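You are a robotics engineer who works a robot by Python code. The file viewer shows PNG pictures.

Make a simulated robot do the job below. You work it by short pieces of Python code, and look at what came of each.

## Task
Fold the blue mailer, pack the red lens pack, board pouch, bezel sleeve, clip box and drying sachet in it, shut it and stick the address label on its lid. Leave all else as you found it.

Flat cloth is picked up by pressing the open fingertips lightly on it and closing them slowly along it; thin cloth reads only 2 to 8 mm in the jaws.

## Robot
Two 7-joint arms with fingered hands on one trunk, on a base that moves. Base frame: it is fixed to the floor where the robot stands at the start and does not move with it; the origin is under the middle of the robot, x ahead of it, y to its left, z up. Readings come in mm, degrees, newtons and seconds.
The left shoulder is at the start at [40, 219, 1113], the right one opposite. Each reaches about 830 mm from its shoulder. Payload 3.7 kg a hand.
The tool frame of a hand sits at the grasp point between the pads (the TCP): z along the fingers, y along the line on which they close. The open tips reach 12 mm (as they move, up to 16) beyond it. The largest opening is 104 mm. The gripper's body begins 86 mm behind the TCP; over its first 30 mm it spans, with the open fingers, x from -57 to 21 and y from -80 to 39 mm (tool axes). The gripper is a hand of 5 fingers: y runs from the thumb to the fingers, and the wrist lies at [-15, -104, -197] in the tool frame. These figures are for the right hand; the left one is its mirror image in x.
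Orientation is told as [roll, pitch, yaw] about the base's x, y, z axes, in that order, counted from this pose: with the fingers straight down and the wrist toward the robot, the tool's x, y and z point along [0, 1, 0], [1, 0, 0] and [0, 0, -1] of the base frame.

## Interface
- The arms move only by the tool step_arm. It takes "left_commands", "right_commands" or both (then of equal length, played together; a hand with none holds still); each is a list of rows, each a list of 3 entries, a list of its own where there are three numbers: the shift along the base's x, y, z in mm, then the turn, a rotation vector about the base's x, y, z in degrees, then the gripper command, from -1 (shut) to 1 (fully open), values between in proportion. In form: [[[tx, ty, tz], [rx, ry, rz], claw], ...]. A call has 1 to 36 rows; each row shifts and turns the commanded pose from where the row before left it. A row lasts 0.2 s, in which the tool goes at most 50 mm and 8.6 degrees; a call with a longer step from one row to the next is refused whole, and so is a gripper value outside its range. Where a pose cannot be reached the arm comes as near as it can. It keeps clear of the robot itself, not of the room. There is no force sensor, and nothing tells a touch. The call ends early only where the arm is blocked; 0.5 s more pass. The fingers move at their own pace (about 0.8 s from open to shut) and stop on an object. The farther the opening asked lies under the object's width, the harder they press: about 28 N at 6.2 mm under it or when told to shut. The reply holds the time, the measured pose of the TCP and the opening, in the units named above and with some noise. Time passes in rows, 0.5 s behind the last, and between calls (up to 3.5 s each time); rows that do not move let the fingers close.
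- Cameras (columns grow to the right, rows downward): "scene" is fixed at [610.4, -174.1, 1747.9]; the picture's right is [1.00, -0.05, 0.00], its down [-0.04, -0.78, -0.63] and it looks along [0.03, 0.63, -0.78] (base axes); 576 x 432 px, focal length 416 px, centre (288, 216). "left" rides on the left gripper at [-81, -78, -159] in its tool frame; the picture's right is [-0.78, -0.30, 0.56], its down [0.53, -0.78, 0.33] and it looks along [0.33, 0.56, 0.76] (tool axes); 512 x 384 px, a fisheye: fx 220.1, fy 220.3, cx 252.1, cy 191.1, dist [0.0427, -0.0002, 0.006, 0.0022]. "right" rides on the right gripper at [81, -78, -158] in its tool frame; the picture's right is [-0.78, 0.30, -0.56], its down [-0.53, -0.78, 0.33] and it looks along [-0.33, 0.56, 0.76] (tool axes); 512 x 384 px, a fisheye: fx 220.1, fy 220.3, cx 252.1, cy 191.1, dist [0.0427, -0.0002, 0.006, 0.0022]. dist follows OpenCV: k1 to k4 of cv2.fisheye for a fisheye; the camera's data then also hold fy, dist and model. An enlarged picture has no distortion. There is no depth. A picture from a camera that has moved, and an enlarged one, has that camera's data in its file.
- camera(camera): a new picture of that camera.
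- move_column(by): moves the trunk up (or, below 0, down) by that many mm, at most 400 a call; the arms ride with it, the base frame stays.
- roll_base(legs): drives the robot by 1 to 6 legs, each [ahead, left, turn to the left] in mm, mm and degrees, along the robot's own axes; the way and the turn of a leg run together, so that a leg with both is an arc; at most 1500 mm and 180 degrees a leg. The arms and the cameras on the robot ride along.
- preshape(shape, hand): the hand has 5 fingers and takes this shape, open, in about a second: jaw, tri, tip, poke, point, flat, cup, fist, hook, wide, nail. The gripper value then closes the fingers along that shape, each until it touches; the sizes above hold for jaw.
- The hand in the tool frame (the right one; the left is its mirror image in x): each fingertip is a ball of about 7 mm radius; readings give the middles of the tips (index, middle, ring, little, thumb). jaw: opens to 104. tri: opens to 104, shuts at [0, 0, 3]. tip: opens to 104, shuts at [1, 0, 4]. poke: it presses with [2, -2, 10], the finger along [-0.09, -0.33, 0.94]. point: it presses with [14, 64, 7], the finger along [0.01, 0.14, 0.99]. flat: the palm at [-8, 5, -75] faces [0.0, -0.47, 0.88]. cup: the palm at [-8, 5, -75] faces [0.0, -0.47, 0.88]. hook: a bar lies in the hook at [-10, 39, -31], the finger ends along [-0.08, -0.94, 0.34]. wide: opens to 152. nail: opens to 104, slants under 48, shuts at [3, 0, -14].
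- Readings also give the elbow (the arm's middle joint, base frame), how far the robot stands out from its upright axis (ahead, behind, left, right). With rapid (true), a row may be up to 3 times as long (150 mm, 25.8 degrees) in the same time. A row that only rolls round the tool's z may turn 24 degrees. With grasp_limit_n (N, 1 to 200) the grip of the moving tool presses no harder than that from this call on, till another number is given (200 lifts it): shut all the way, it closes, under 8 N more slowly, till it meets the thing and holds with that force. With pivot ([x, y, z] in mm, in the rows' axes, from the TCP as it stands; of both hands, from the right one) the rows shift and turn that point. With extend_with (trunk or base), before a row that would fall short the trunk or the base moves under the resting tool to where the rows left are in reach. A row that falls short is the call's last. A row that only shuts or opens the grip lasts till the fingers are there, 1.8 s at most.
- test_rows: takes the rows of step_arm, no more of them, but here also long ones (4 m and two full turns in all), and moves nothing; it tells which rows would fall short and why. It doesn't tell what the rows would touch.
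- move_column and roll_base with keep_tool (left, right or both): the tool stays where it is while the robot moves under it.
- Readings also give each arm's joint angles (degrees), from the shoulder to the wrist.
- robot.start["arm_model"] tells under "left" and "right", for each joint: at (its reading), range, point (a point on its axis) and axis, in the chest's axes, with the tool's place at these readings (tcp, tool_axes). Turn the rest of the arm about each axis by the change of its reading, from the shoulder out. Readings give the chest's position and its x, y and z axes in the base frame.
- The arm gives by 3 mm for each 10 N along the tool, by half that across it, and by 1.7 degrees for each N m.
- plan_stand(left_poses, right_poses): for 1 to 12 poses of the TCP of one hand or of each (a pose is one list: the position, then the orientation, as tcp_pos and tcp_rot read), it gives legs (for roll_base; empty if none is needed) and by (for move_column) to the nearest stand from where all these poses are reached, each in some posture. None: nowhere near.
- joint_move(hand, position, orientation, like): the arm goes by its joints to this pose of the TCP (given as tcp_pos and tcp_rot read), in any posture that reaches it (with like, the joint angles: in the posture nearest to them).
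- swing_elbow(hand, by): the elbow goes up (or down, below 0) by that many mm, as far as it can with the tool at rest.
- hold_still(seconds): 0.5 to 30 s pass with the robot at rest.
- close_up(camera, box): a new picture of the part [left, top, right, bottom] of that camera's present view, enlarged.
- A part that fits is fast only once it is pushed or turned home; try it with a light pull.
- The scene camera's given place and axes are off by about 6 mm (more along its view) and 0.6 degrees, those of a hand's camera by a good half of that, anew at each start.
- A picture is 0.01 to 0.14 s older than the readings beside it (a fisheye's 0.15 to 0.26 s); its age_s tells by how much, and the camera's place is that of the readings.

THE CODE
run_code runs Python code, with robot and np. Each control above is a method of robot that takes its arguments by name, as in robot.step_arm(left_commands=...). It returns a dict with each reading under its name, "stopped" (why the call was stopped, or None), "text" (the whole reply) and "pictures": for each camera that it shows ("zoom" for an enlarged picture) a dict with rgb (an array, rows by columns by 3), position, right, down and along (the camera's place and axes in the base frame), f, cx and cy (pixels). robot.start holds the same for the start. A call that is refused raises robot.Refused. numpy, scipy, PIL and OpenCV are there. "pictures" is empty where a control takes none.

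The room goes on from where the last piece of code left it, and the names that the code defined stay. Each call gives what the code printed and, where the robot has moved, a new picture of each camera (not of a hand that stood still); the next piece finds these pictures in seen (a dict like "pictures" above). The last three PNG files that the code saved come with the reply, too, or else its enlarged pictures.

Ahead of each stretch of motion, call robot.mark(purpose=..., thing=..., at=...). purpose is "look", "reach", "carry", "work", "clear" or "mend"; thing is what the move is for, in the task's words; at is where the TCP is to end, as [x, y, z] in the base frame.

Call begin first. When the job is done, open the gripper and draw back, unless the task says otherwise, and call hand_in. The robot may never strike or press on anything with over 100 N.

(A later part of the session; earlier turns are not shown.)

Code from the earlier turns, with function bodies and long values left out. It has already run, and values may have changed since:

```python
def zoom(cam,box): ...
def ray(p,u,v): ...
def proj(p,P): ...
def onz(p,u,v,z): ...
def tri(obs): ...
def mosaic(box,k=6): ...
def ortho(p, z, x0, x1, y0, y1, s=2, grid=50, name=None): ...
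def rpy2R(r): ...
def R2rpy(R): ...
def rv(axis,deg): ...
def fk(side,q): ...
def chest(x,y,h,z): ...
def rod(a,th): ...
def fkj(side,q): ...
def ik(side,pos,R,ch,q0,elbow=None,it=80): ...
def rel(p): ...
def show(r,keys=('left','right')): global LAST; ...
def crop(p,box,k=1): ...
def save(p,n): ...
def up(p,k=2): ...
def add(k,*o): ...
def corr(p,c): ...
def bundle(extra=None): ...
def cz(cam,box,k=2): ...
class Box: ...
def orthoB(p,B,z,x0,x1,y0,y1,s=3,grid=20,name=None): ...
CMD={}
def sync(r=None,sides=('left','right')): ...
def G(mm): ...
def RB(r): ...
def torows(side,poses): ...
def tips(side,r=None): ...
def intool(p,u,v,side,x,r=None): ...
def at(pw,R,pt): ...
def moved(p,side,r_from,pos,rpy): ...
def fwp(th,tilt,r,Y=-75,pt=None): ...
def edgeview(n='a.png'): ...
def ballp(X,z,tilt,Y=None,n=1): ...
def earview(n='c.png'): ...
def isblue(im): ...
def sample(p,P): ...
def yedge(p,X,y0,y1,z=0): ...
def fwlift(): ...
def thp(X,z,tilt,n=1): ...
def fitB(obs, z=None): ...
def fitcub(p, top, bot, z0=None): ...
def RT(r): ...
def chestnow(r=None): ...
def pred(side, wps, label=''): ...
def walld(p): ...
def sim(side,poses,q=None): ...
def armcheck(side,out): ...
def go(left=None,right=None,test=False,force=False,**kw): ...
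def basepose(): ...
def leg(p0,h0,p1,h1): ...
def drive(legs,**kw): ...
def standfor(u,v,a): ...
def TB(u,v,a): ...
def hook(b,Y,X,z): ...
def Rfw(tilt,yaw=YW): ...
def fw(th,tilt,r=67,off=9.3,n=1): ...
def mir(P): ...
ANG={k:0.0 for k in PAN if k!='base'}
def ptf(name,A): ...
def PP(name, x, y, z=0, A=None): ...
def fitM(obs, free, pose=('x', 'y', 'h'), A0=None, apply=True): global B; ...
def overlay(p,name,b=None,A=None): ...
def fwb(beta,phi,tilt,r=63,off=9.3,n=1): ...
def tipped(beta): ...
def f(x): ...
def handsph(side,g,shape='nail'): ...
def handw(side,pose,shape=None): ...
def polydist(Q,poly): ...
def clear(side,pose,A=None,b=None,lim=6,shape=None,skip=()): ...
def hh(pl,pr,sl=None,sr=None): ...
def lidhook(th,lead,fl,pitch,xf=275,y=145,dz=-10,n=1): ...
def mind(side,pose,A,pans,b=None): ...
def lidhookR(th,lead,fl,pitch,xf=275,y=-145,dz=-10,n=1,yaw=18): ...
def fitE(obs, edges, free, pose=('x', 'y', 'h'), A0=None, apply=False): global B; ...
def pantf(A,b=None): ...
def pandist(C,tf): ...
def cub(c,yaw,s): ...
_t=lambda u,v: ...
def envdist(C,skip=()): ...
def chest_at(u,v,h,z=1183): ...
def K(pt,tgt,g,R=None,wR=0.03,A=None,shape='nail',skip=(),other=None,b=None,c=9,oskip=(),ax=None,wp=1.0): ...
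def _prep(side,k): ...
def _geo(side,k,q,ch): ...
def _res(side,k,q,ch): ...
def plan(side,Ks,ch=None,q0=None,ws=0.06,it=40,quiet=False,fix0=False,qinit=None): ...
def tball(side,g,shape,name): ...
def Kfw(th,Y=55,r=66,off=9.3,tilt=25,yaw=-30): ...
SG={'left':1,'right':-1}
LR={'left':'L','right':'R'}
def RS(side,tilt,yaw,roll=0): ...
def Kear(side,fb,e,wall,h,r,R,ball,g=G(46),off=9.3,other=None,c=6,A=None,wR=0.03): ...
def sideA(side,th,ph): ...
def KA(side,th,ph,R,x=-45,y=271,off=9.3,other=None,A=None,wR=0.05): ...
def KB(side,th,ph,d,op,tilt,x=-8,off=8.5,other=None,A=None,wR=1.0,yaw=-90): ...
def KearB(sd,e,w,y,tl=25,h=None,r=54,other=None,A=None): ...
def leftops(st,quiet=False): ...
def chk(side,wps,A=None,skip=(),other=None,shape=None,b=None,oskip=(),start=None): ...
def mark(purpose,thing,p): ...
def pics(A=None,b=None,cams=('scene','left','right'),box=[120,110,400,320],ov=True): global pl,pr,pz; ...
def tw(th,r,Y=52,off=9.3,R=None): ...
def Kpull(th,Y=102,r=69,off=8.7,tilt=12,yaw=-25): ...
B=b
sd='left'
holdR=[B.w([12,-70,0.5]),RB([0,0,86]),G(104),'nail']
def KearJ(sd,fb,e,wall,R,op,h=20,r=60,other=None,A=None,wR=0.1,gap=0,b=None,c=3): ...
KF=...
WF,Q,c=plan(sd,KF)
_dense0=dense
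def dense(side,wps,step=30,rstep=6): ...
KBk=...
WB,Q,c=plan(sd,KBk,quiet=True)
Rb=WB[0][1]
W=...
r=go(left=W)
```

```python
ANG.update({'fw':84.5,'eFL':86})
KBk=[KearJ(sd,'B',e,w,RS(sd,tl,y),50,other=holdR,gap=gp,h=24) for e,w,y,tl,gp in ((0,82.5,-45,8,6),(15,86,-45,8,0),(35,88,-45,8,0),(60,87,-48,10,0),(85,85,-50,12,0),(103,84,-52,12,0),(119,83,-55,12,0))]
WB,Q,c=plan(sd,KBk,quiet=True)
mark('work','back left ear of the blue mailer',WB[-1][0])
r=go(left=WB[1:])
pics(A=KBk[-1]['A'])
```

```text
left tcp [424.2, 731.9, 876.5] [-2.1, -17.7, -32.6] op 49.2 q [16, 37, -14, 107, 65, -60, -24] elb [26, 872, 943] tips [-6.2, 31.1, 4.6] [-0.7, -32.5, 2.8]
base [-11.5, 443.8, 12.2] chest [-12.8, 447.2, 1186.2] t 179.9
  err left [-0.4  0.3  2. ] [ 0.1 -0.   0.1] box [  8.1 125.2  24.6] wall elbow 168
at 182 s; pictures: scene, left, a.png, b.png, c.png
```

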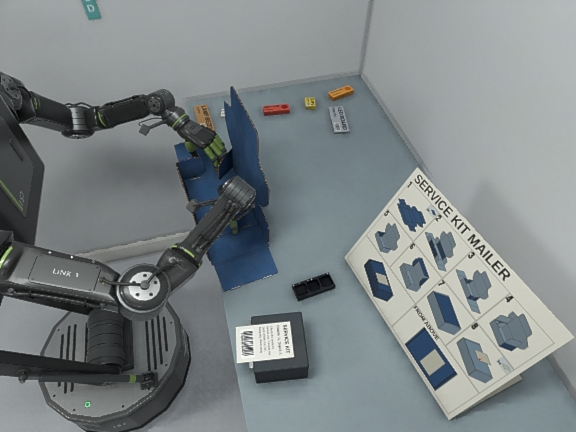

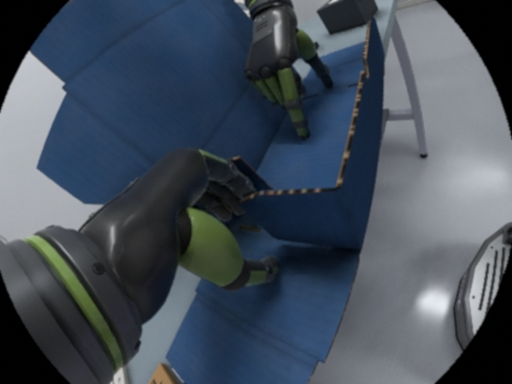

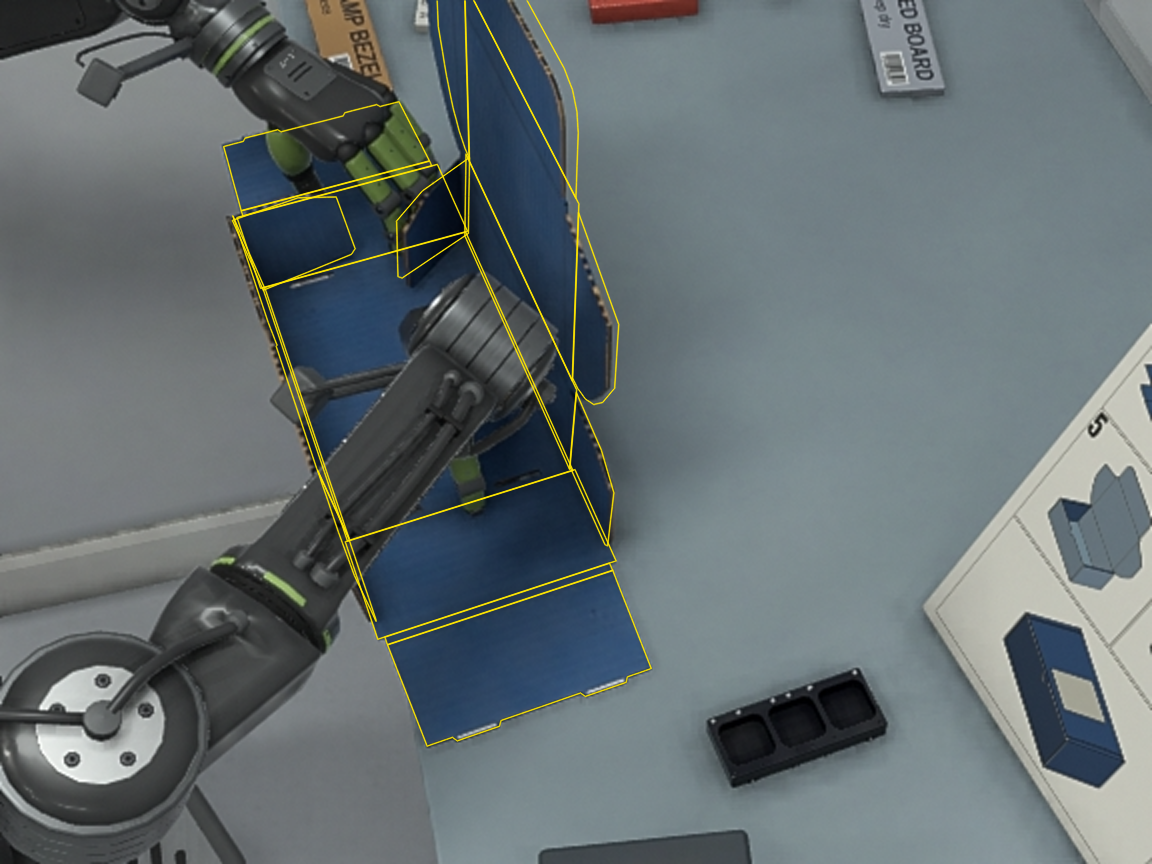

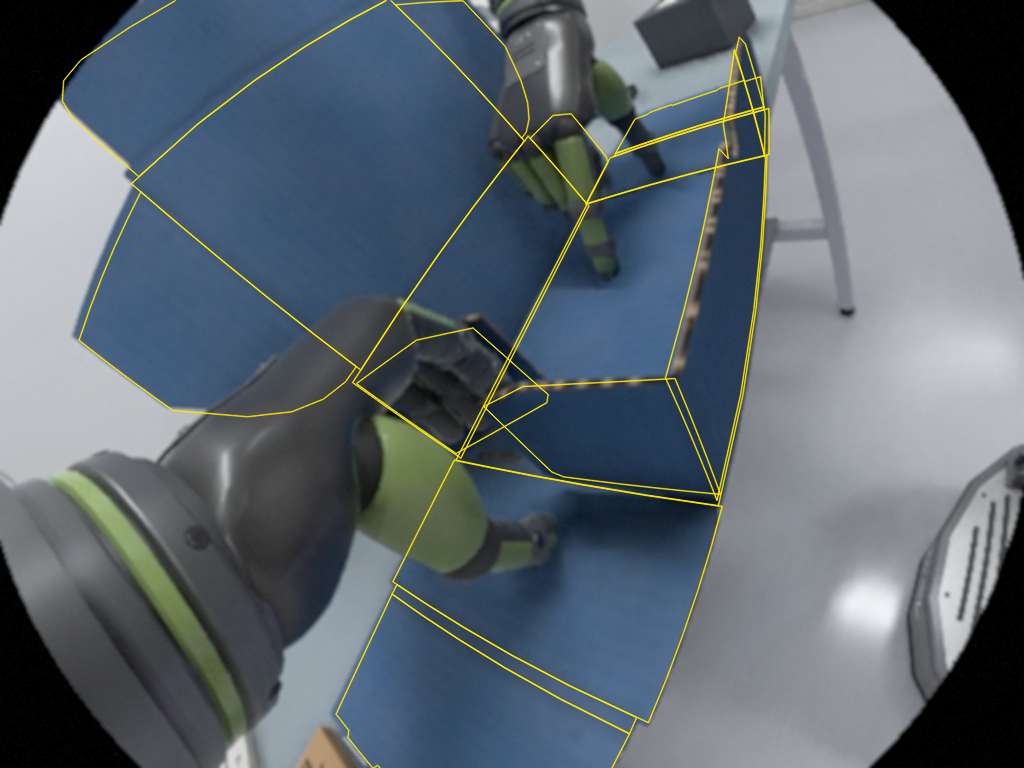

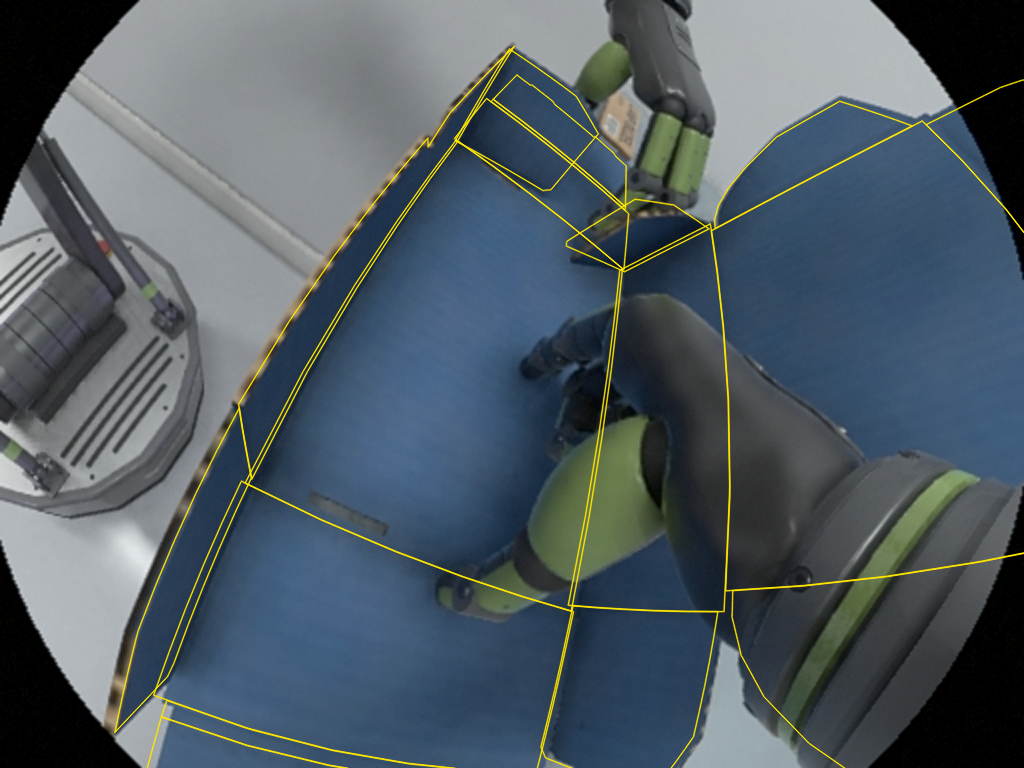

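```python
ANG.update({'eBL':88,'bw':83.5,'fw':84})
def KAj(side,th,ph,R,op=30,x=-48,y=271,off=9.3,other=None,A=None,wR=0.05,c=3,b=None):
    AA={**(A or {}),**sideA(side,th,ph)}; bb=b or B
    return K(tball(side,G(op),'jaw','tb'),bb.w(PP('i'+LR[side],x,SG[side]*y,-1.5-off,AA)),G(op),R,A=AA,shape='jaw',skip=('tb',),other=other,c=c,wR=wR,b=b)
for op in (30,40):
  for x,y,yaw in ((-48,272,-70),(-58,270,-50)):
    print(op,x,y,yaw)
    KAs=[KAj(sd,t,p,RS(sd,tl,yw),op=op,x=x,y=y,other=holdR,off=off) for t,p,tl,yw,off in ((0,0,42,yaw,11),(10,5,40,yaw,9.3),(33,18,35,-65,9.3),(60,20,28,-72,9.3),(88,24,22,-80,9.3))]
    WA,Q,c=plan(sd,KAs)
```

```text
30 -48 272 -70
tcp [-41, 257, 2] z [0.36, -0.44, -0.82] y [0.36, -0.75, 0.56] q [-11, 45, 11, 97, 113, -56, -82] e0 tip/iL -4 mb/table 10 oh 239
tcp [-41, 257, 37] z [0.42, -0.47, -0.78] y [0.37, -0.69, 0.62] q [-14, 43, 17, 102, 113, -56, -79] e0 tip/iL -1 wrist/wall 24 oh 244
tcp [-42, 224, 106] z [0.23, -0.51, -0.83] y [0.3, -0.78, 0.55] q [0, 51, 10, 104, 112, -65, -62] e0 tip/iL 6 elb/wall 25 oh 230
tcp [-43, 166, 150] z [0.14, -0.49, -0.86] y [0.23, -0.83, 0.51] q [15, 52, -2, 109, 108, -68, -49] e0 tip/iL 14 elb/wall 25 oh 186
tcp [-45, 88, 162] z [0.09, -0.49, -0.87] y [0.15, -0.85, 0.5] q [29, 47, -16, 111, 102, -66, -41] e0 mb/iL 18 elb/wall 47 oh 126
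cost 35.9
30 -58 270 -50
tcp [-50, 269, 8] z [0.6, -0.7, -0.39] y [0.44, -0.11, 0.89] q [-10, 13, 34, 86, 122, -70, -86] e0 tip/iL 1 rb/table 21 oh 265
tcp [-50, 265, 42] z [0.56, -0.68, -0.48] y [0.42, -0.26, 0.87] q [-12, 18, 32, 95, 119, -66, -81] e0 tip/iL 2 wrist/wall 24 oh 263
tcp [-53, 227, 108] z [0.33, -0.65, -0.69] y [0.28, -0.63, 0.73] q [-5, 36, 23, 104, 113, -71, -68] e0 tip/iL 10 wrist/wall 26 oh 238
tcp [-55, 168, 151] z [0.23, -0.62, -0.75] y [0.16, -0.74, 0.65] q [6, 42, 11, 110, 110, -71, -58] e0 rb/iL 15 elb/wall 61 oh 194
tcp [-57, 92, 163] z [0.18, -0.66, -0.73] y [0.08, -0.73, 0.68] q [15, 37, 0, 113, 106, -68, -55] e0 mb/iL 17 elb/wall 85 oh 139
cost 16.1
40 -48 272 -70
tcp [-42, 249, 1] z [0.19, -0.38, -0.91] y [0.25, -0.88, 0.41] q [1, 52, -1, 93, 110, -65, -78] e0 tip/iL -6 mb/table 8 oh 227
tcp [-43, 249, 36] z [0.23, -0.41, -0.88] y [0.22, -0.86, 0.46] q [-1, 51, 5, 97, 110, -68, -76] e0 tip/iL -5 wrist/wall 24 oh 231
tcp [-40, 220, 108] z [0.2, -0.5, -0.84] y [0.3, -0.78, 0.54] q [2, 52, 9, 104, 112, -66, -60] e0 tip/iL 5 elb/wall 24 oh 223
tcp [-42, 161, 152] z [0.12, -0.48, -0.87] y [0.25, -0.83, 0.5] q [17, 52, -3, 109, 107, -68, -47] e0 tip/iL 12 elb/wall 25 oh 180
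tcp [-44, 83, 163] z [0.08, -0.46, -0.89] y [0.16, -0.87, 0.46] q [32, 48, -20, 111, 101, -66, -38] e0 tip/iL 19 elb/wall 45 oh 120
cost 60.2
40 -58 270 -50
tcp [-49, 270, 13] z [0.59, -0.75, -0.3] y [0.39, -0.07, 0.92] q [2, 3, 50, 81, 109, -88, -81] e0 tip/iL 2 wrist/wall 24 oh 267
tcp [-49, 265, 47] z [0.59, -0.71, -0.39] y [0.37, -0.2, 0.91] q [1, 3, 49, 92, 104, -86, -77] e0 tip/iL 2 wrist/wall 24 oh 265
tcp [-52, 224, 112] z [0.36, -0.66, -0.65] y [0.25, -0.61, 0.75] q [7, 16, 37, 104, 97, -93, -64] e0 tip/iL 9 wrist/wall 27 oh 234
tcp [-55, 164, 154] z [0.25, -0.61, -0.75] y [0.14, -0.75, 0.65] q [15, 19, 25, 111, 93, -96, -54] e0 tip/iL 15 wrist/wall 83 oh 190
tcp [-57, 87, 166] z [0.17, -0.62, -0.77] y [0.04, -0.77, 0.63] q [21, 15, 14, 113, 88, -95, -50] e0 tip/iL 20 wrist/wall 153 oh 134
cost 17.2
at 182 s; pictures: none, as the robot has not moved
```

```python
prof=((0,0,45,-55,20,272),(3,1,45,-55,14,272),(14,7,43,-57,11,271),(30,16,38,-62,9.3,270),(46,20,33,-68,9.3,269),(62,22,28,-74,9.3,268),(77,23,24,-80,9.3,268),(89,25,22,-85,9.3,268))
KAs=[KAj(sd,t,p,RS(sd,tl,yw),op=34,x=-46,y=y,other=holdR,off=off,wR=0.5,c=0) for t,p,tl,yw,off,y in prof]
WA,Q,c=plan(sd,KAs)
Ra=WA[0][1]; ydir=Ra[:,1].copy(); ydir[2]=0; ydir/=np.linalg.norm(ydir)
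Wpre=[(WB[-2][0],WB[-2][1],None),(B.w([0,165,27]),None,None),(B.w([-25,235,36]),RS(sd,30,-55),G(34)),(WA[0][0]-ydir*40+[0,0,26],Ra,None),(WA[0][0]-ydir*32,None,None),WA[0]]
chk('left',Wpre,A=[{'eBL':103}]+[{}]*5,other=holdR)
o=sim('left',dense('left',Wpre+WA[1:])); print([(round(x[1]),round(walld(x[2][3])),round(walld(x[2][5]))) for x in o])
```

```text
tcp [-37, 259, -3] z [0.43, -0.53, -0.73] y [0.43, -0.58, 0.69] q [-12, 33, 18, 94, 113, -59, -83] e0 tip/iL 1 mb/table 7 oh 241
tcp [-37, 260, 12] z [0.44, -0.53, -0.72] y [0.43, -0.58, 0.69] q [-13, 37, 18, 96, 116, -56, -83] e0 tip/iL -2 wrist/wall 20 oh 243
tcp [-37, 255, 51] z [0.4, -0.54, -0.74] y [0.42, -0.62, 0.67] q [-12, 40, 19, 101, 113, -58, -73] e0 tip/iL -1 wrist/wall 20 oh 243
tcp [-38, 230, 98] z [0.29, -0.54, -0.79] y [0.37, -0.7, 0.62] q [-5, 47, 15, 105, 112, -61, -62] e0 tip/iL 4 wrist/wall 34 oh 232
tcp [-39, 196, 130] z [0.2, -0.5, -0.84] y [0.31, -0.78, 0.54] q [5, 53, 6, 108, 110, -63, -53] e0 tip/iL 9 elb/wall 23 oh 205
tcp [-40, 156, 149] z [0.13, -0.45, -0.88] y [0.24, -0.85, 0.47] q [19, 53, -6, 110, 106, -67, -46] e0 tip/iL 13 elb/wall 23 oh 174
tcp [-42, 116, 157] z [0.07, -0.4, -0.91] y [0.16, -0.9, 0.41] q [30, 49, -16, 109, 101, -72, -41] e0 tip/iL 17 elb/wall 39 oh 142
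tcp [-44, 82, 156] z [0.03, -0.38, -0.93] y [0.08, -0.92, 0.38] q [37, 44, -22, 108, 99, -75, -40] e0 tip/iL 19 elb/wall 59 oh 114
cost 18.4
  l 0 [4, 141, 22] (-9.4, 'idip', 'eBL') (5.9, 'tb', 'table') 103
  l 1 [0, 165, 27] (1.8, 'ib', 'eBL') (6.8, 'tb', 'table') 119
  l 2 [-25, 235, 36] (7.8, 'tb', 'sL') (10.9, 'tb', 'table') 144
  l 3 [-61, 291, 23] (3.6, 'tb', 'iL') (-8.9, 'wrist', 'wall') 222
  l 4 [-56, 285, -3] (3.6, 'mb', 'iL') (-7.7, 'wrist', 'wall') 270
  l 5 [-37, 259, -3] (1.2, 'tip', 'iL') (0.8, 'wrist', 'wall') 241
[(0, 161, 242), (0, 148, 218), (0, 138, 189), (0, 134, 160), (0, 135, 132), (0, 145, 110), (0, 158, 90), (0, 170, 71), (0, 179, 77), (0, 182, 88), (0, 184, 100), (0, 181, 100), (0, 169, 100), (0, 158, 100), (0, 142, 106), (0, 127, 113), (0, 117, 129), (0, 109, 145), (0, 107, 166), (0, 108, 187), (0, 114, 208), (0, 122, 230), (0, 132, 248), (0, 142, 266)]
at 182 s; pictures: none, as the robot has not moved
```

```python
Wpre=[(WB[-2][0],WB[-2][1],None),(B.w([0,165,29]),None,None),(B.w([-32,222,40]),RS(sd,30,-55),G(34)),(WA[0][0]+B.R@[-44,-2,34],Ra,None),(WA[0][0]+B.R@[-44,0,1],None,None),WA[0]]
chk('left',Wpre,A=[{'eBL':103}]+[{}]*5,other=holdR)
o=sim('left',dense('left',Wpre+WA[1:])); print([(round(x[1]),round(walld(x[2][3])),round(walld(x[2][5]))) for x in o])
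r=go(left=Wpre,test=True)
```

```text
l 0 [4, 141, 22] (-9.4, 'idip', 'eBL') (5.9, 'tb', 'table') 103
  l 1 [0, 165, 29] (1.8, 'ib', 'eBL') (7.2, 'tb', 'table') 119
  l 2 [-32, 222, 40] (10.0, 'tb', 'sL') (13.2, 'tb', 'table') 143
  l 3 [-81, 257, 31] (9.5, 'tb', 'iL') (27.4, 'wrist', 'wall') 210
  l 4 [-81, 259, -2] (4.6, 'mb', 'iL') (25.4, 'wrist', 'wall') 253
  l 5 [-37, 259, -3] (1.0, 'tip', 'iL') (7.1, 'mb', 'table') 241
[(0, 161, 242), (0, 148, 218), (0, 139, 194), (0, 135, 169), (0, 136, 145), (0, 148, 132), (0, 164, 119), (0, 181, 107), (0, 187, 106), (0, 192, 105), (0, 188, 102), (0, 184, 100), (0, 181, 100), (0, 169, 100), (0, 157, 100), (0, 141, 106), (0, 127, 113), (0, 117, 129), (0, 109, 145), (0, 107, 166), (0, 108, 187), (0, 114, 208), (0, 122, 230), (0, 132, 248), (0, 142, 266)]
check left {'err': 0.0, 'wall': 99.8, 'table': 124.0, 'disp': 527.0, 'card': 609.9, 'q': [-11.0, 32.0, 19.0, 94.0, 112.0, -61.0, -83.0], 'elbowT': [-445.0, 331.0, 75.0]}
12 every row is in reach
left fingertips at the last pose, as now bent (base frame): [[357.0, 825.0, 868.0], [367.0, 839.0, 868.0], [372.0, 854.0, 872.0], [375.0, 870.0, 882.0], [320.0, 857.0, 824.0]]
at 184 s; pictures: scene
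```

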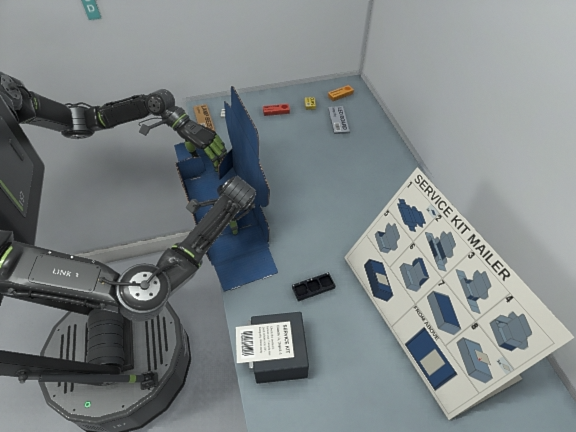

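```python
mark('reach','left side wall of the blue mailer',WA[0][0])
r=go(left=Wpre[:5])
pics()
```

```text
left tcp [295.6, 830.9, 848.6] [1.9, -43.6, -34.9] op 35.8 q [-19, 29, 25, 101, 111, -62, -83] elb [-127, 814, 923] tips [-6.7, 23.6, 4.3] [0.2, -25.0, 3.1]
base [-11.5, 443.8, 12.2] chest [-14.8, 448.7, 1185.9] t 186.5
  err left [-1.4  0.6 -1.1] [ 0.  -0.2 -0.1] box [-81.8 260.3  -3.3] wall elbow 193
at 188 s; pictures: scene, left, a.png, b.png, c.png
```

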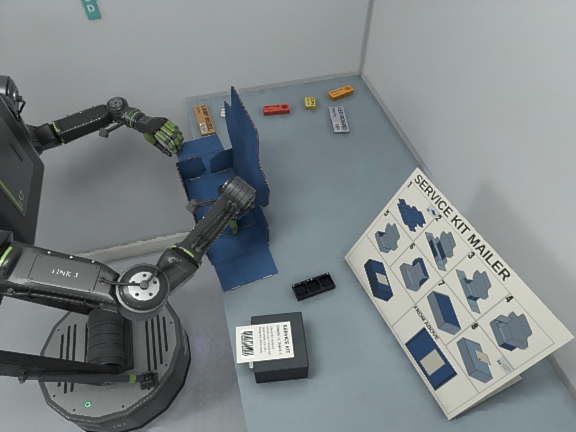

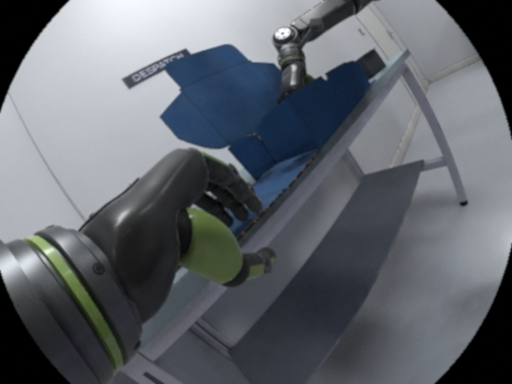

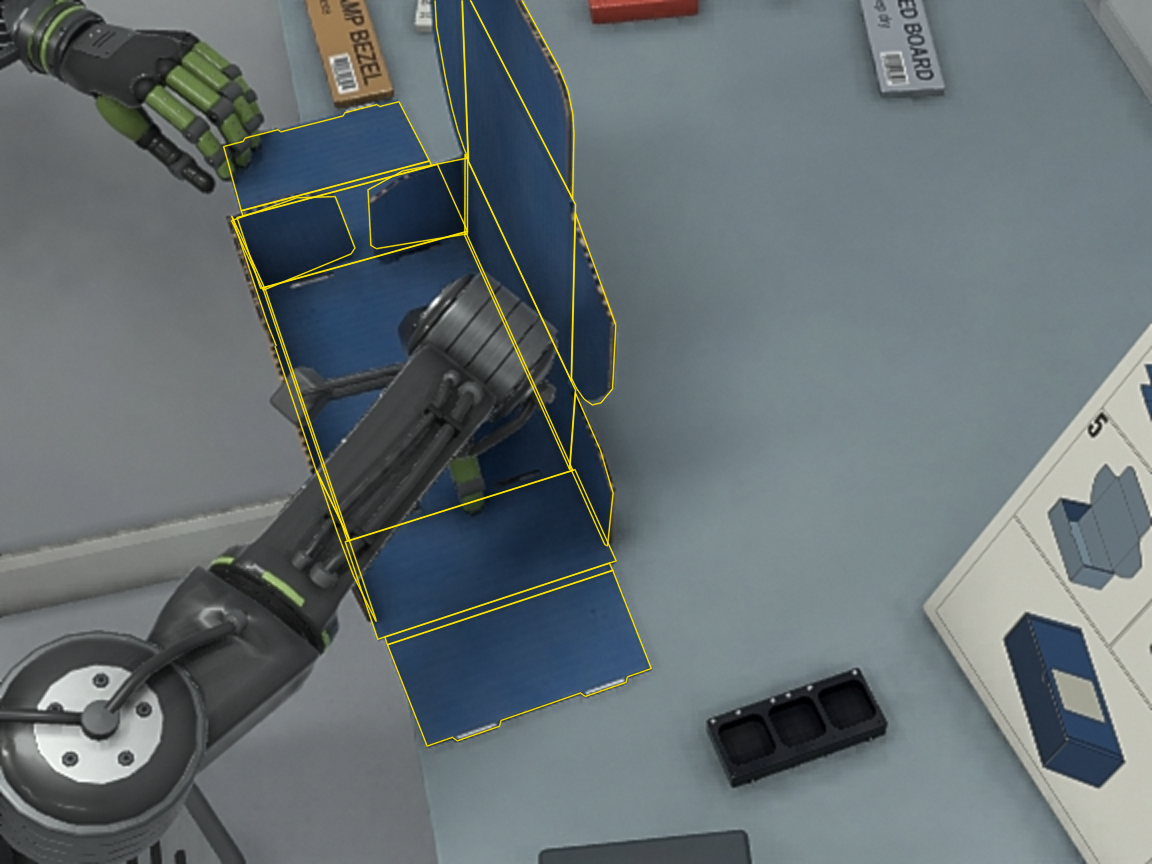

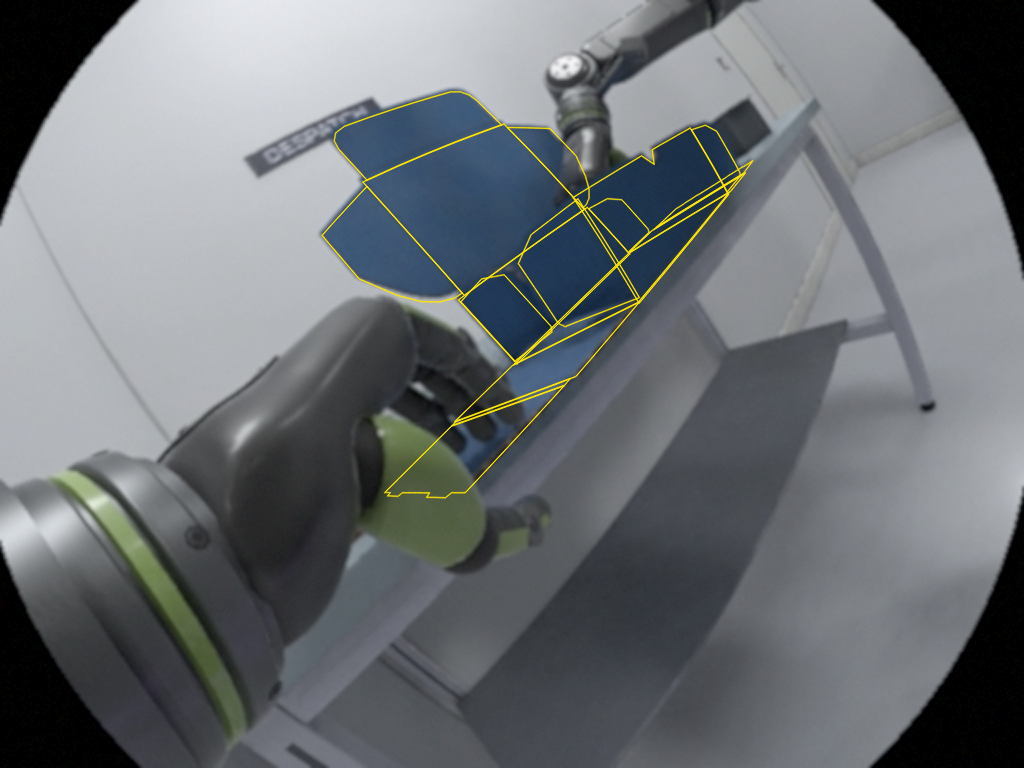

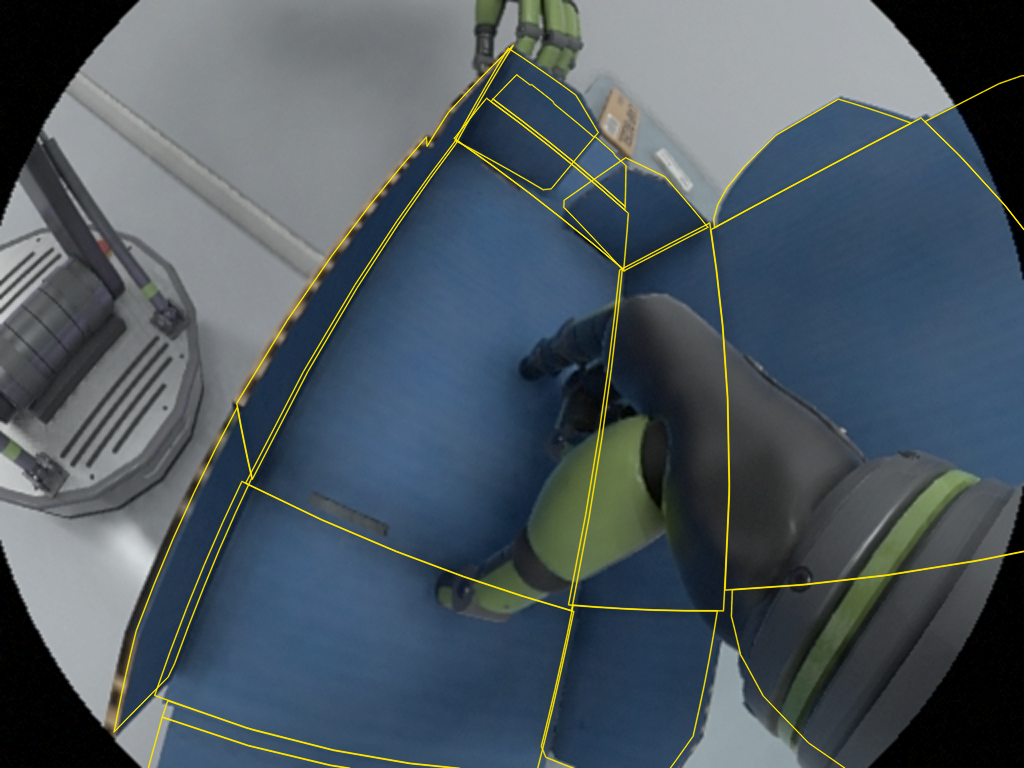

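```python
ANG['eBL']=93
mark('work','left side wall of the blue mailer',WA[-1][0])
r=go(left=WA[:5])
pics(A=KAs[4]['A'])
```

```text
left tcp [356.5, 785.4, 982.0] [0.0, -33.0, -49.5] op 34.9 q [6, 50, 8, 108, 107, -66, -51] elb [-34, 916, 984] tips [-6.7, 23.6, 4.3] [0.2, -25.0, 3.1]
base [-11.5, 443.8, 12.2] chest [-15.3, 448.9, 1184.9] t 190.7
  err left [-0.5  2.   0.4] [-0.  -0.1 -0.2] box [-38.8 197.6 130.1] wall elbow 113
at 192 s; pictures: scene, left, a.png, b.png, c.png
```

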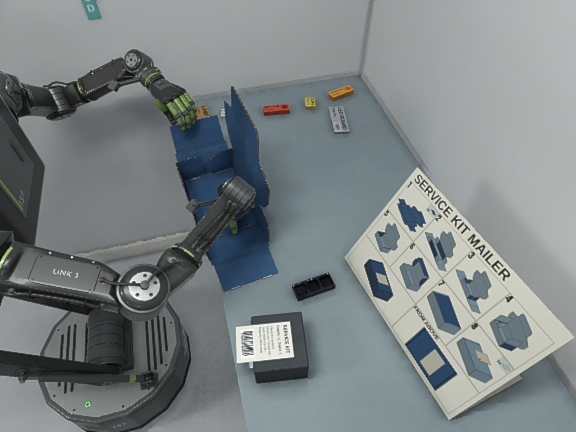

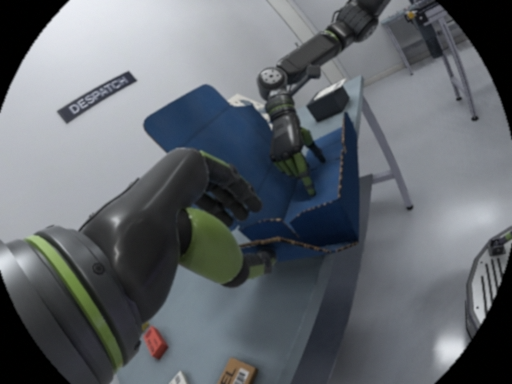

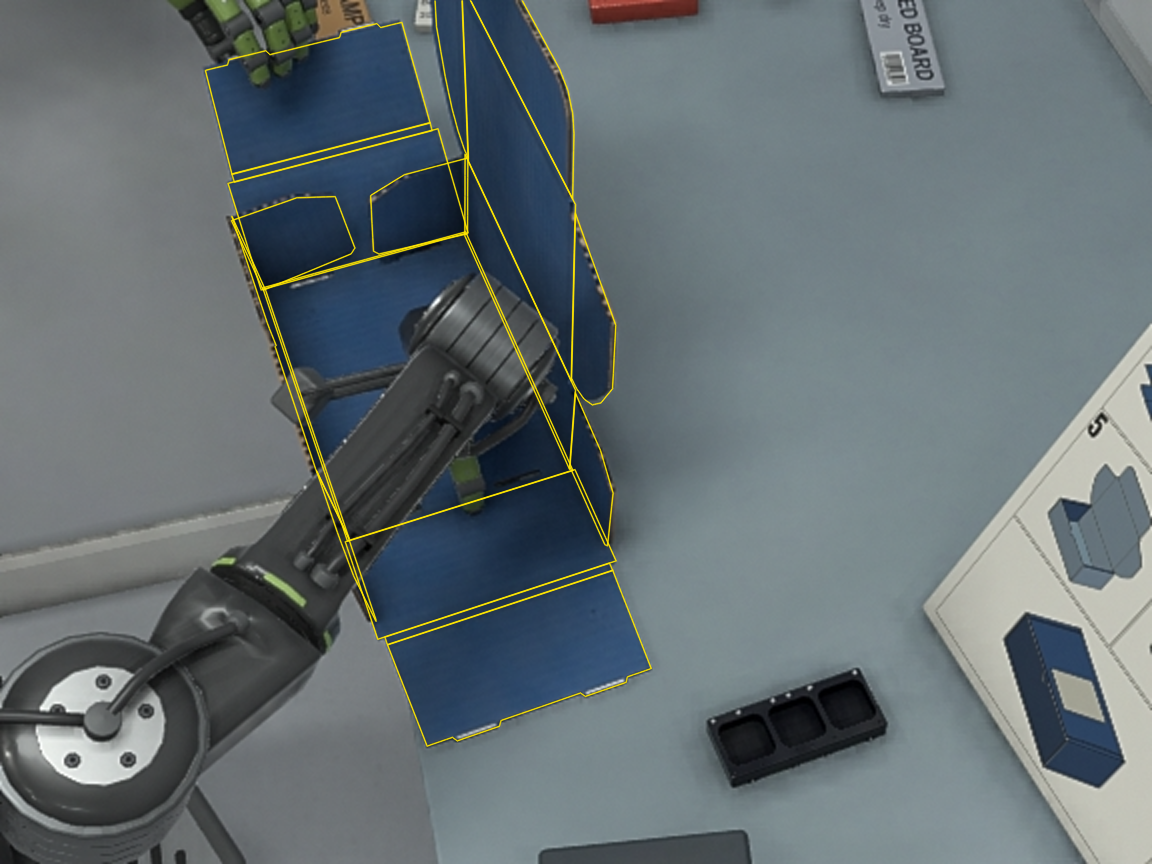

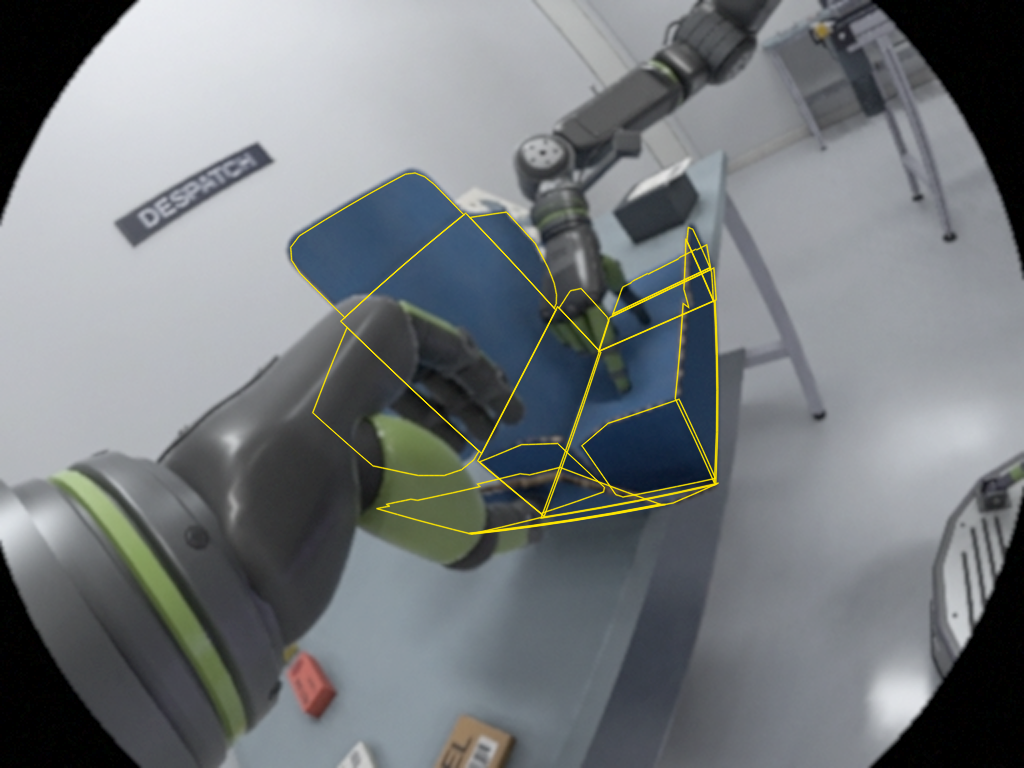

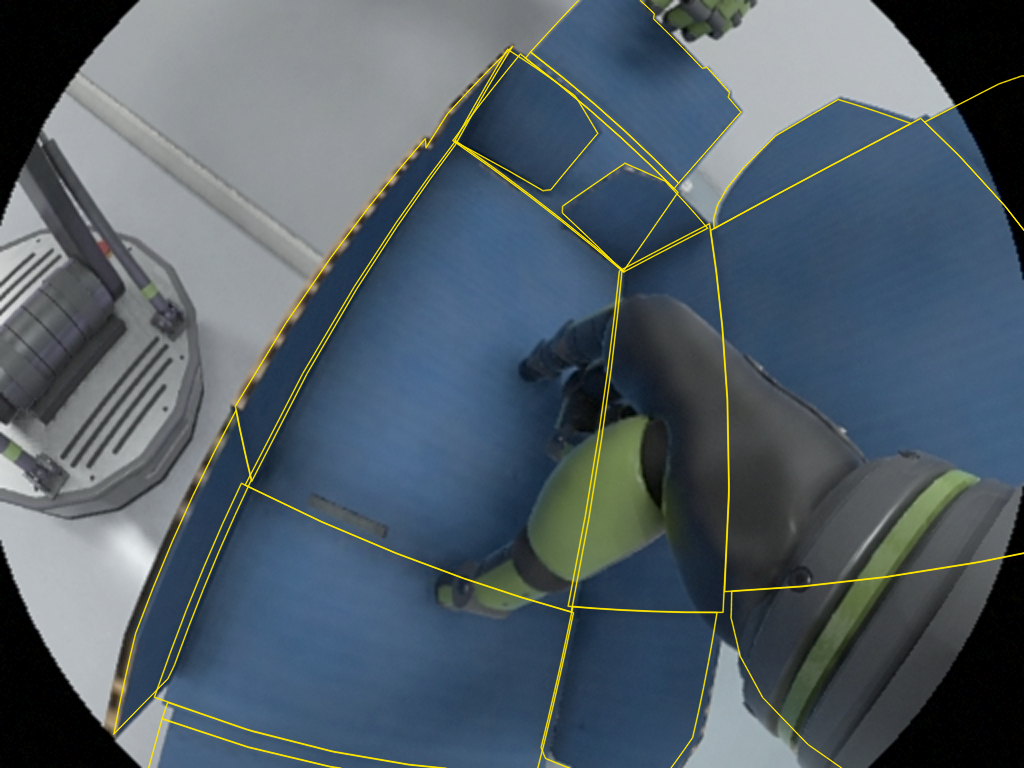

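```python
Ae={'eFL':90,'eBL':93}
prof=((60,19,28,-76,-38,262),(76,17,24,-84,-28,254),(89,19,22,-90,-18,249),(90,40,21,-90,-13,248.3),(90,61,20,-90,-12,248.3),(90,80,19,-90,-12,248.3))
KA2=[KAj(sd,t,p,RS(sd,tl,yw),op=42,x=x,y=y,other=holdR,wR=1,c=0,A=Ae) for t,p,tl,yw,x,y in prof]
WA2,Q,c=plan(sd,KA2)
chk('left',WA2,A=[k['A'] for k in KA2],skip=('tb',),other=holdR)
o=sim('left',dense('left',WA2)); print([(round(x[1]),round(walld(x[2][3])),round(walld(x[2][5]))) for x in o])
```

```text
tcp [-32, 159, 142] z [0.11, -0.46, -0.88] y [0.21, -0.86, 0.47] q [21, 38, 3, 106, 96, -83, -46] e0 tip/iL 11 elb/wall 75 oh 170
tcp [-25, 122, 144] z [0.04, -0.4, -0.91] y [0.1, -0.91, 0.41] q [31, 35, -6, 101, 94, -88, -46] e0 tip/iL 14 elb/wall 92 oh 135
tcp [-18, 91, 140] z [0.0, -0.37, -0.93] y [0.0, -0.93, 0.37] q [37, 31, -12, 96, 93, -91, -49] e0 tip/iL 17 elb/wall 112 oh 105
tcp [-13, 73, 134] z [0.0, -0.36, -0.93] y [0.0, -0.93, 0.36] q [39, 30, -15, 95, 90, -90, -48] e0 lb/iL 14 elb/wall 121 oh 85
tcp [-12, 59, 123] z [0.0, -0.34, -0.94] y [-0.0, -0.94, 0.34] q [39, 28, -17, 95, 88, -88, -48] e0 ib/iL 12 tip/table 122 oh 67
tcp [-12, 50, 110] z [-0.0, -0.33, -0.95] y [-0.0, -0.95, 0.33] q [38, 27, -19, 95, 86, -87, -48] e0 tip/iL 18 tip/table 109 oh 52
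cost 1.8
  l 0 [-32, 159, 142] (-7.2, 'rb', 'iL') (70.5, 'wrist', 'wall') 170
  l 1 [-25, 122, 144] (11.3, 'tip', 'iL') (106.6, 'wrist', 'wall') 135
  l 2 [-18, 91, 140] (14.7, 'tip', 'iL') (137.8, 'tip', 'table') 105
  l 3 [-13, 73, 134] (13.3, 'lb', 'iL') (132.3, 'tip', 'table') 85
  l 4 [-12, 59, 123] (11.5, 'ib', 'iL') (122.1, 'tip', 'table') 67
  l 5 [-12, 50, 110] (13.1, 'ib', 'iL') (109.5, 'tip', 'table') 52
[(0, 112, 162), (0, 116, 181), (0, 125, 200), (0, 136, 220), (0, 147, 236), (0, 160, 253), (0, 171, 273), (0, 179, 290), (0, 184, 301)]
at 192 s; pictures: none, as the robot has not moved
```

```python
mark('work','left side wall of the blue mailer',WA2[-1][0])
r=go(left=WA2[:5])
pics(A=KA2[4]['A'])
```

```text
left tcp [427.3, 666.2, 974.6] [0.0, -19.9, -71.3] op 43.0 q [42, 35, -26, 95, 95, -81, -48] elb [128, 882, 1000] tips [-5.6, 28.2, 3.6] [-0.1, -30.2, 2.7]
base [-11.5, 443.8, 12.2] chest [-15.1, 448.7, 1184.9] t 194.6
  err left [ 0.8  3.6 -0.7] [ 0.1  0.  -0.1] box [-10.1  62.  122.7] wall elbow 180
at 196 s; pictures: scene, left, a.png, b.png, c.png
```

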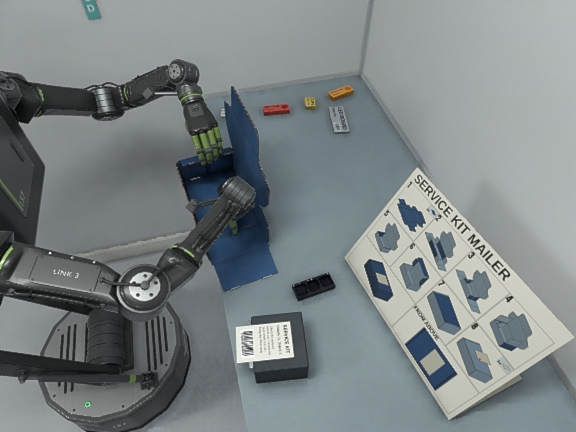

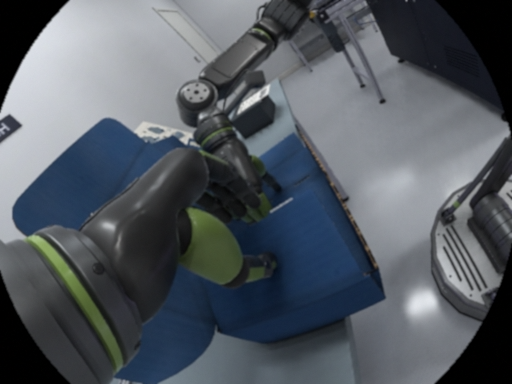

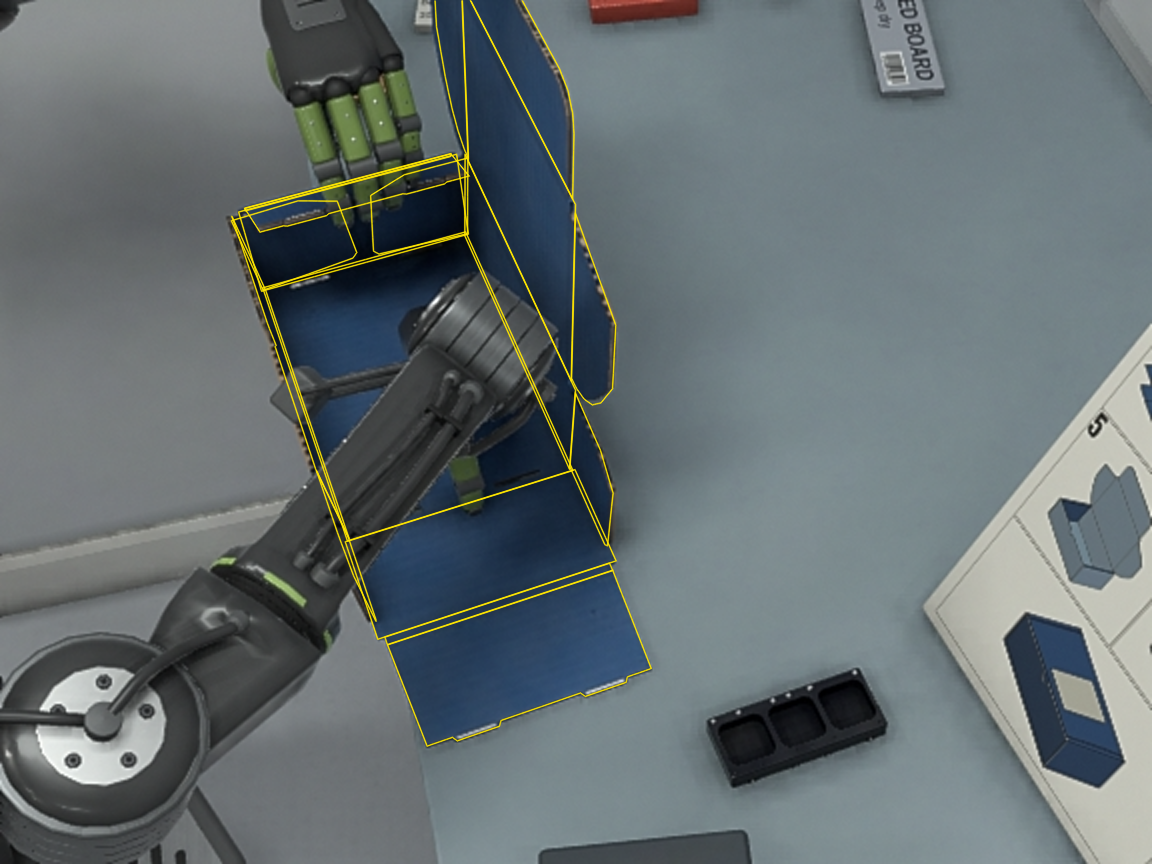

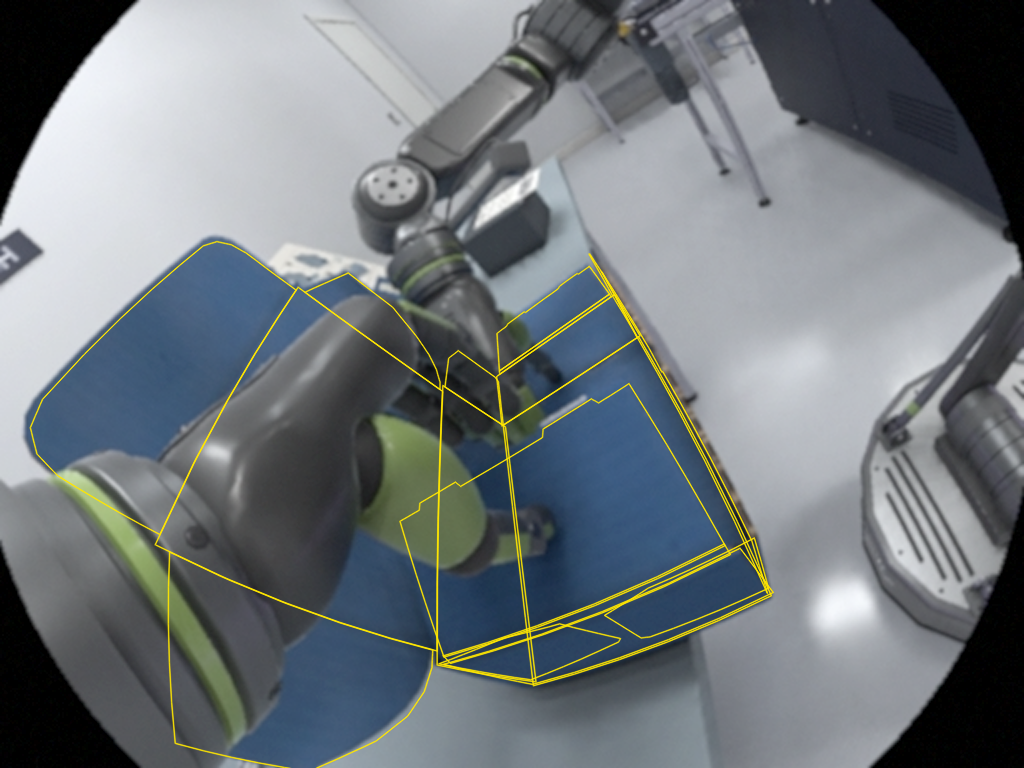

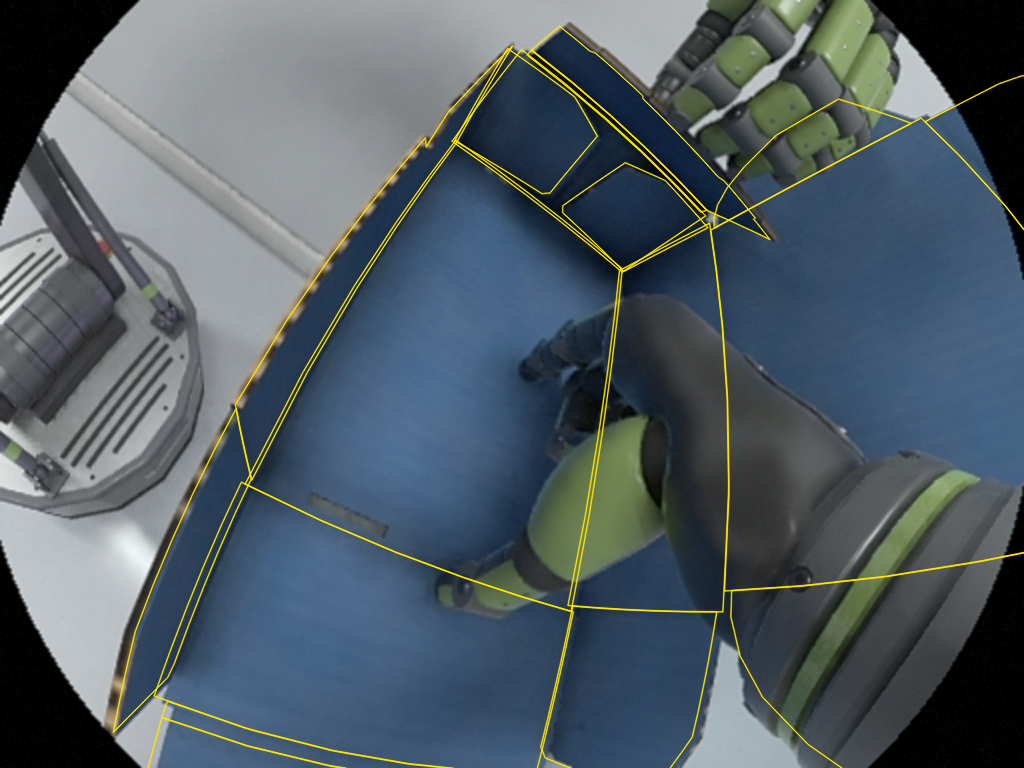

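```python
def Pi(sd,ph,d,off,th=90):
    p=PP('i'+LR[sd],0,SG[sd]*(205.3+d),-1.5-off,sideA(sd,th,ph)); return np.array([abs(p[1]),p[2]])
def pose2(sd,F,Tb,x=-12,n=None,op=None):
    F=np.array(F,float); Tb=np.array(Tb,float); d=np.linalg.norm(F-Tb); tilt=np.degrees(np.arctan2(F[1]-Tb[1],Tb[0]-F[0])); R=RS(sd,tilt,-90); m=(F+Tb)/2
    w=(B.w([x,SG[sd]*m[0],m[1]])-3.3*R[:,2],R,G(d-14 if op is None else op)); return w+((n,) if n else ())
def handover(sd,x=-12):
    T0=Pi(sd,78,43,9.1); u=np.array([-np.cos(np.radians(19)),np.sin(np.radians(19))])
    F1=Pi(sd,80,60,8.5); v=np.array([np.cos(np.radians(1)),-np.sin(np.radians(1))])
    W=[pose2(sd,T0+u*56,T0,x,2),pose2(sd,T0+u*18,T0,x,3),pose2(sd,F1,F1+v*18,x,3,op=4),pose2(sd,F1,F1+v*82,x,4),pose2(sd,Pi(sd,90,60,8.5),[134,66],x,op=68)]
    return W,[sideA(sd,90,p) for p in (78,78,80,80,90)]
WH,AH=handover('left')
for w in WH: print(B.l(w[0]),round((w[2]+1)*52,1))
chk('left',WH,A=[{**Ae,**a} for a in AH],skip=('tb','ib','mb','rb'),other=holdR)
o=sim('left',dense('left',WH)); print([(round(x[1]),round(walld(x[2][3])),round(walld(x[2][5]))) for x in o])
print([round((x[2]+1)*52) for x in dense('left',WH)])
```

```text
[-12.   51.2 112. ] 42.0
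[-12.   69.1 105.9] 4.0
[-12.   68.1 103.8] 4.0
[-12.  100.1 103.3] 68.0
[-12.   96.1  81.2] 68.0
  l 0 [-12, 51, 112] (18.8, 'tip', 'iL') (111.5, 'tip', 'table') 54
  l 1 [-12, 69, 106] (18.0, 'tip', 'iL') (109.2, 'tip', 'table') 61
  l 2 [-12, 68, 104] (12.6, 'mdip', 'iL') (110.0, 'tip', 'table') 76
  l 3 [-12, 100, 103] (12.9, 'mdip', 'iL') (111.0, 'mdip', 'table') 78
  l 4 [-12, 96, 81] (13.1, 'tip', 'sL') (79.5, 'tip', 'table') 77
[(0, 183, 295), (0, 185, 300), (0, 182, 294), (0, 179, 288), (0, 177, 282), (0, 178, 299), (0, 182, 318), (0, 188, 338), (0, 183, 330), (0, 178, 322), (0, 174, 314), (0, 169, 306), (0, 165, 290), (0, 163, 274), (0, 163, 260)]
[42, 42, 29, 17, 4, 4, 4, 4, 20, 36, 52, 68, 68, 68, 68]
at 196 s; pictures: none, as the robot has not moved
```

```python
r=go(left=WH[:3])
pics(A={**Ae,**AH[2]},cams=('left','right'))
```

```text
left tcp [423.3, 672.0, 957.3] [0.1, -0.8, -71.4] op 4.1 q [51, 34, -37, 96, 83, -89, -39] elb [156, 881, 1027] tips [-5.4, 9.7, 3.8] [-0.1, -6.2, 1.9]
base [-11.5, 443.8, 12.2] chest [-14.2, 447.2, 1183.9] t 200.1
  err left [-0.2  0.7  1.6] [ 0.2 -0.  -0.2] box [-12.   68.8 105.4] wall elbow 187
at 201 s; pictures: scene, left, b.png, c.png
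```

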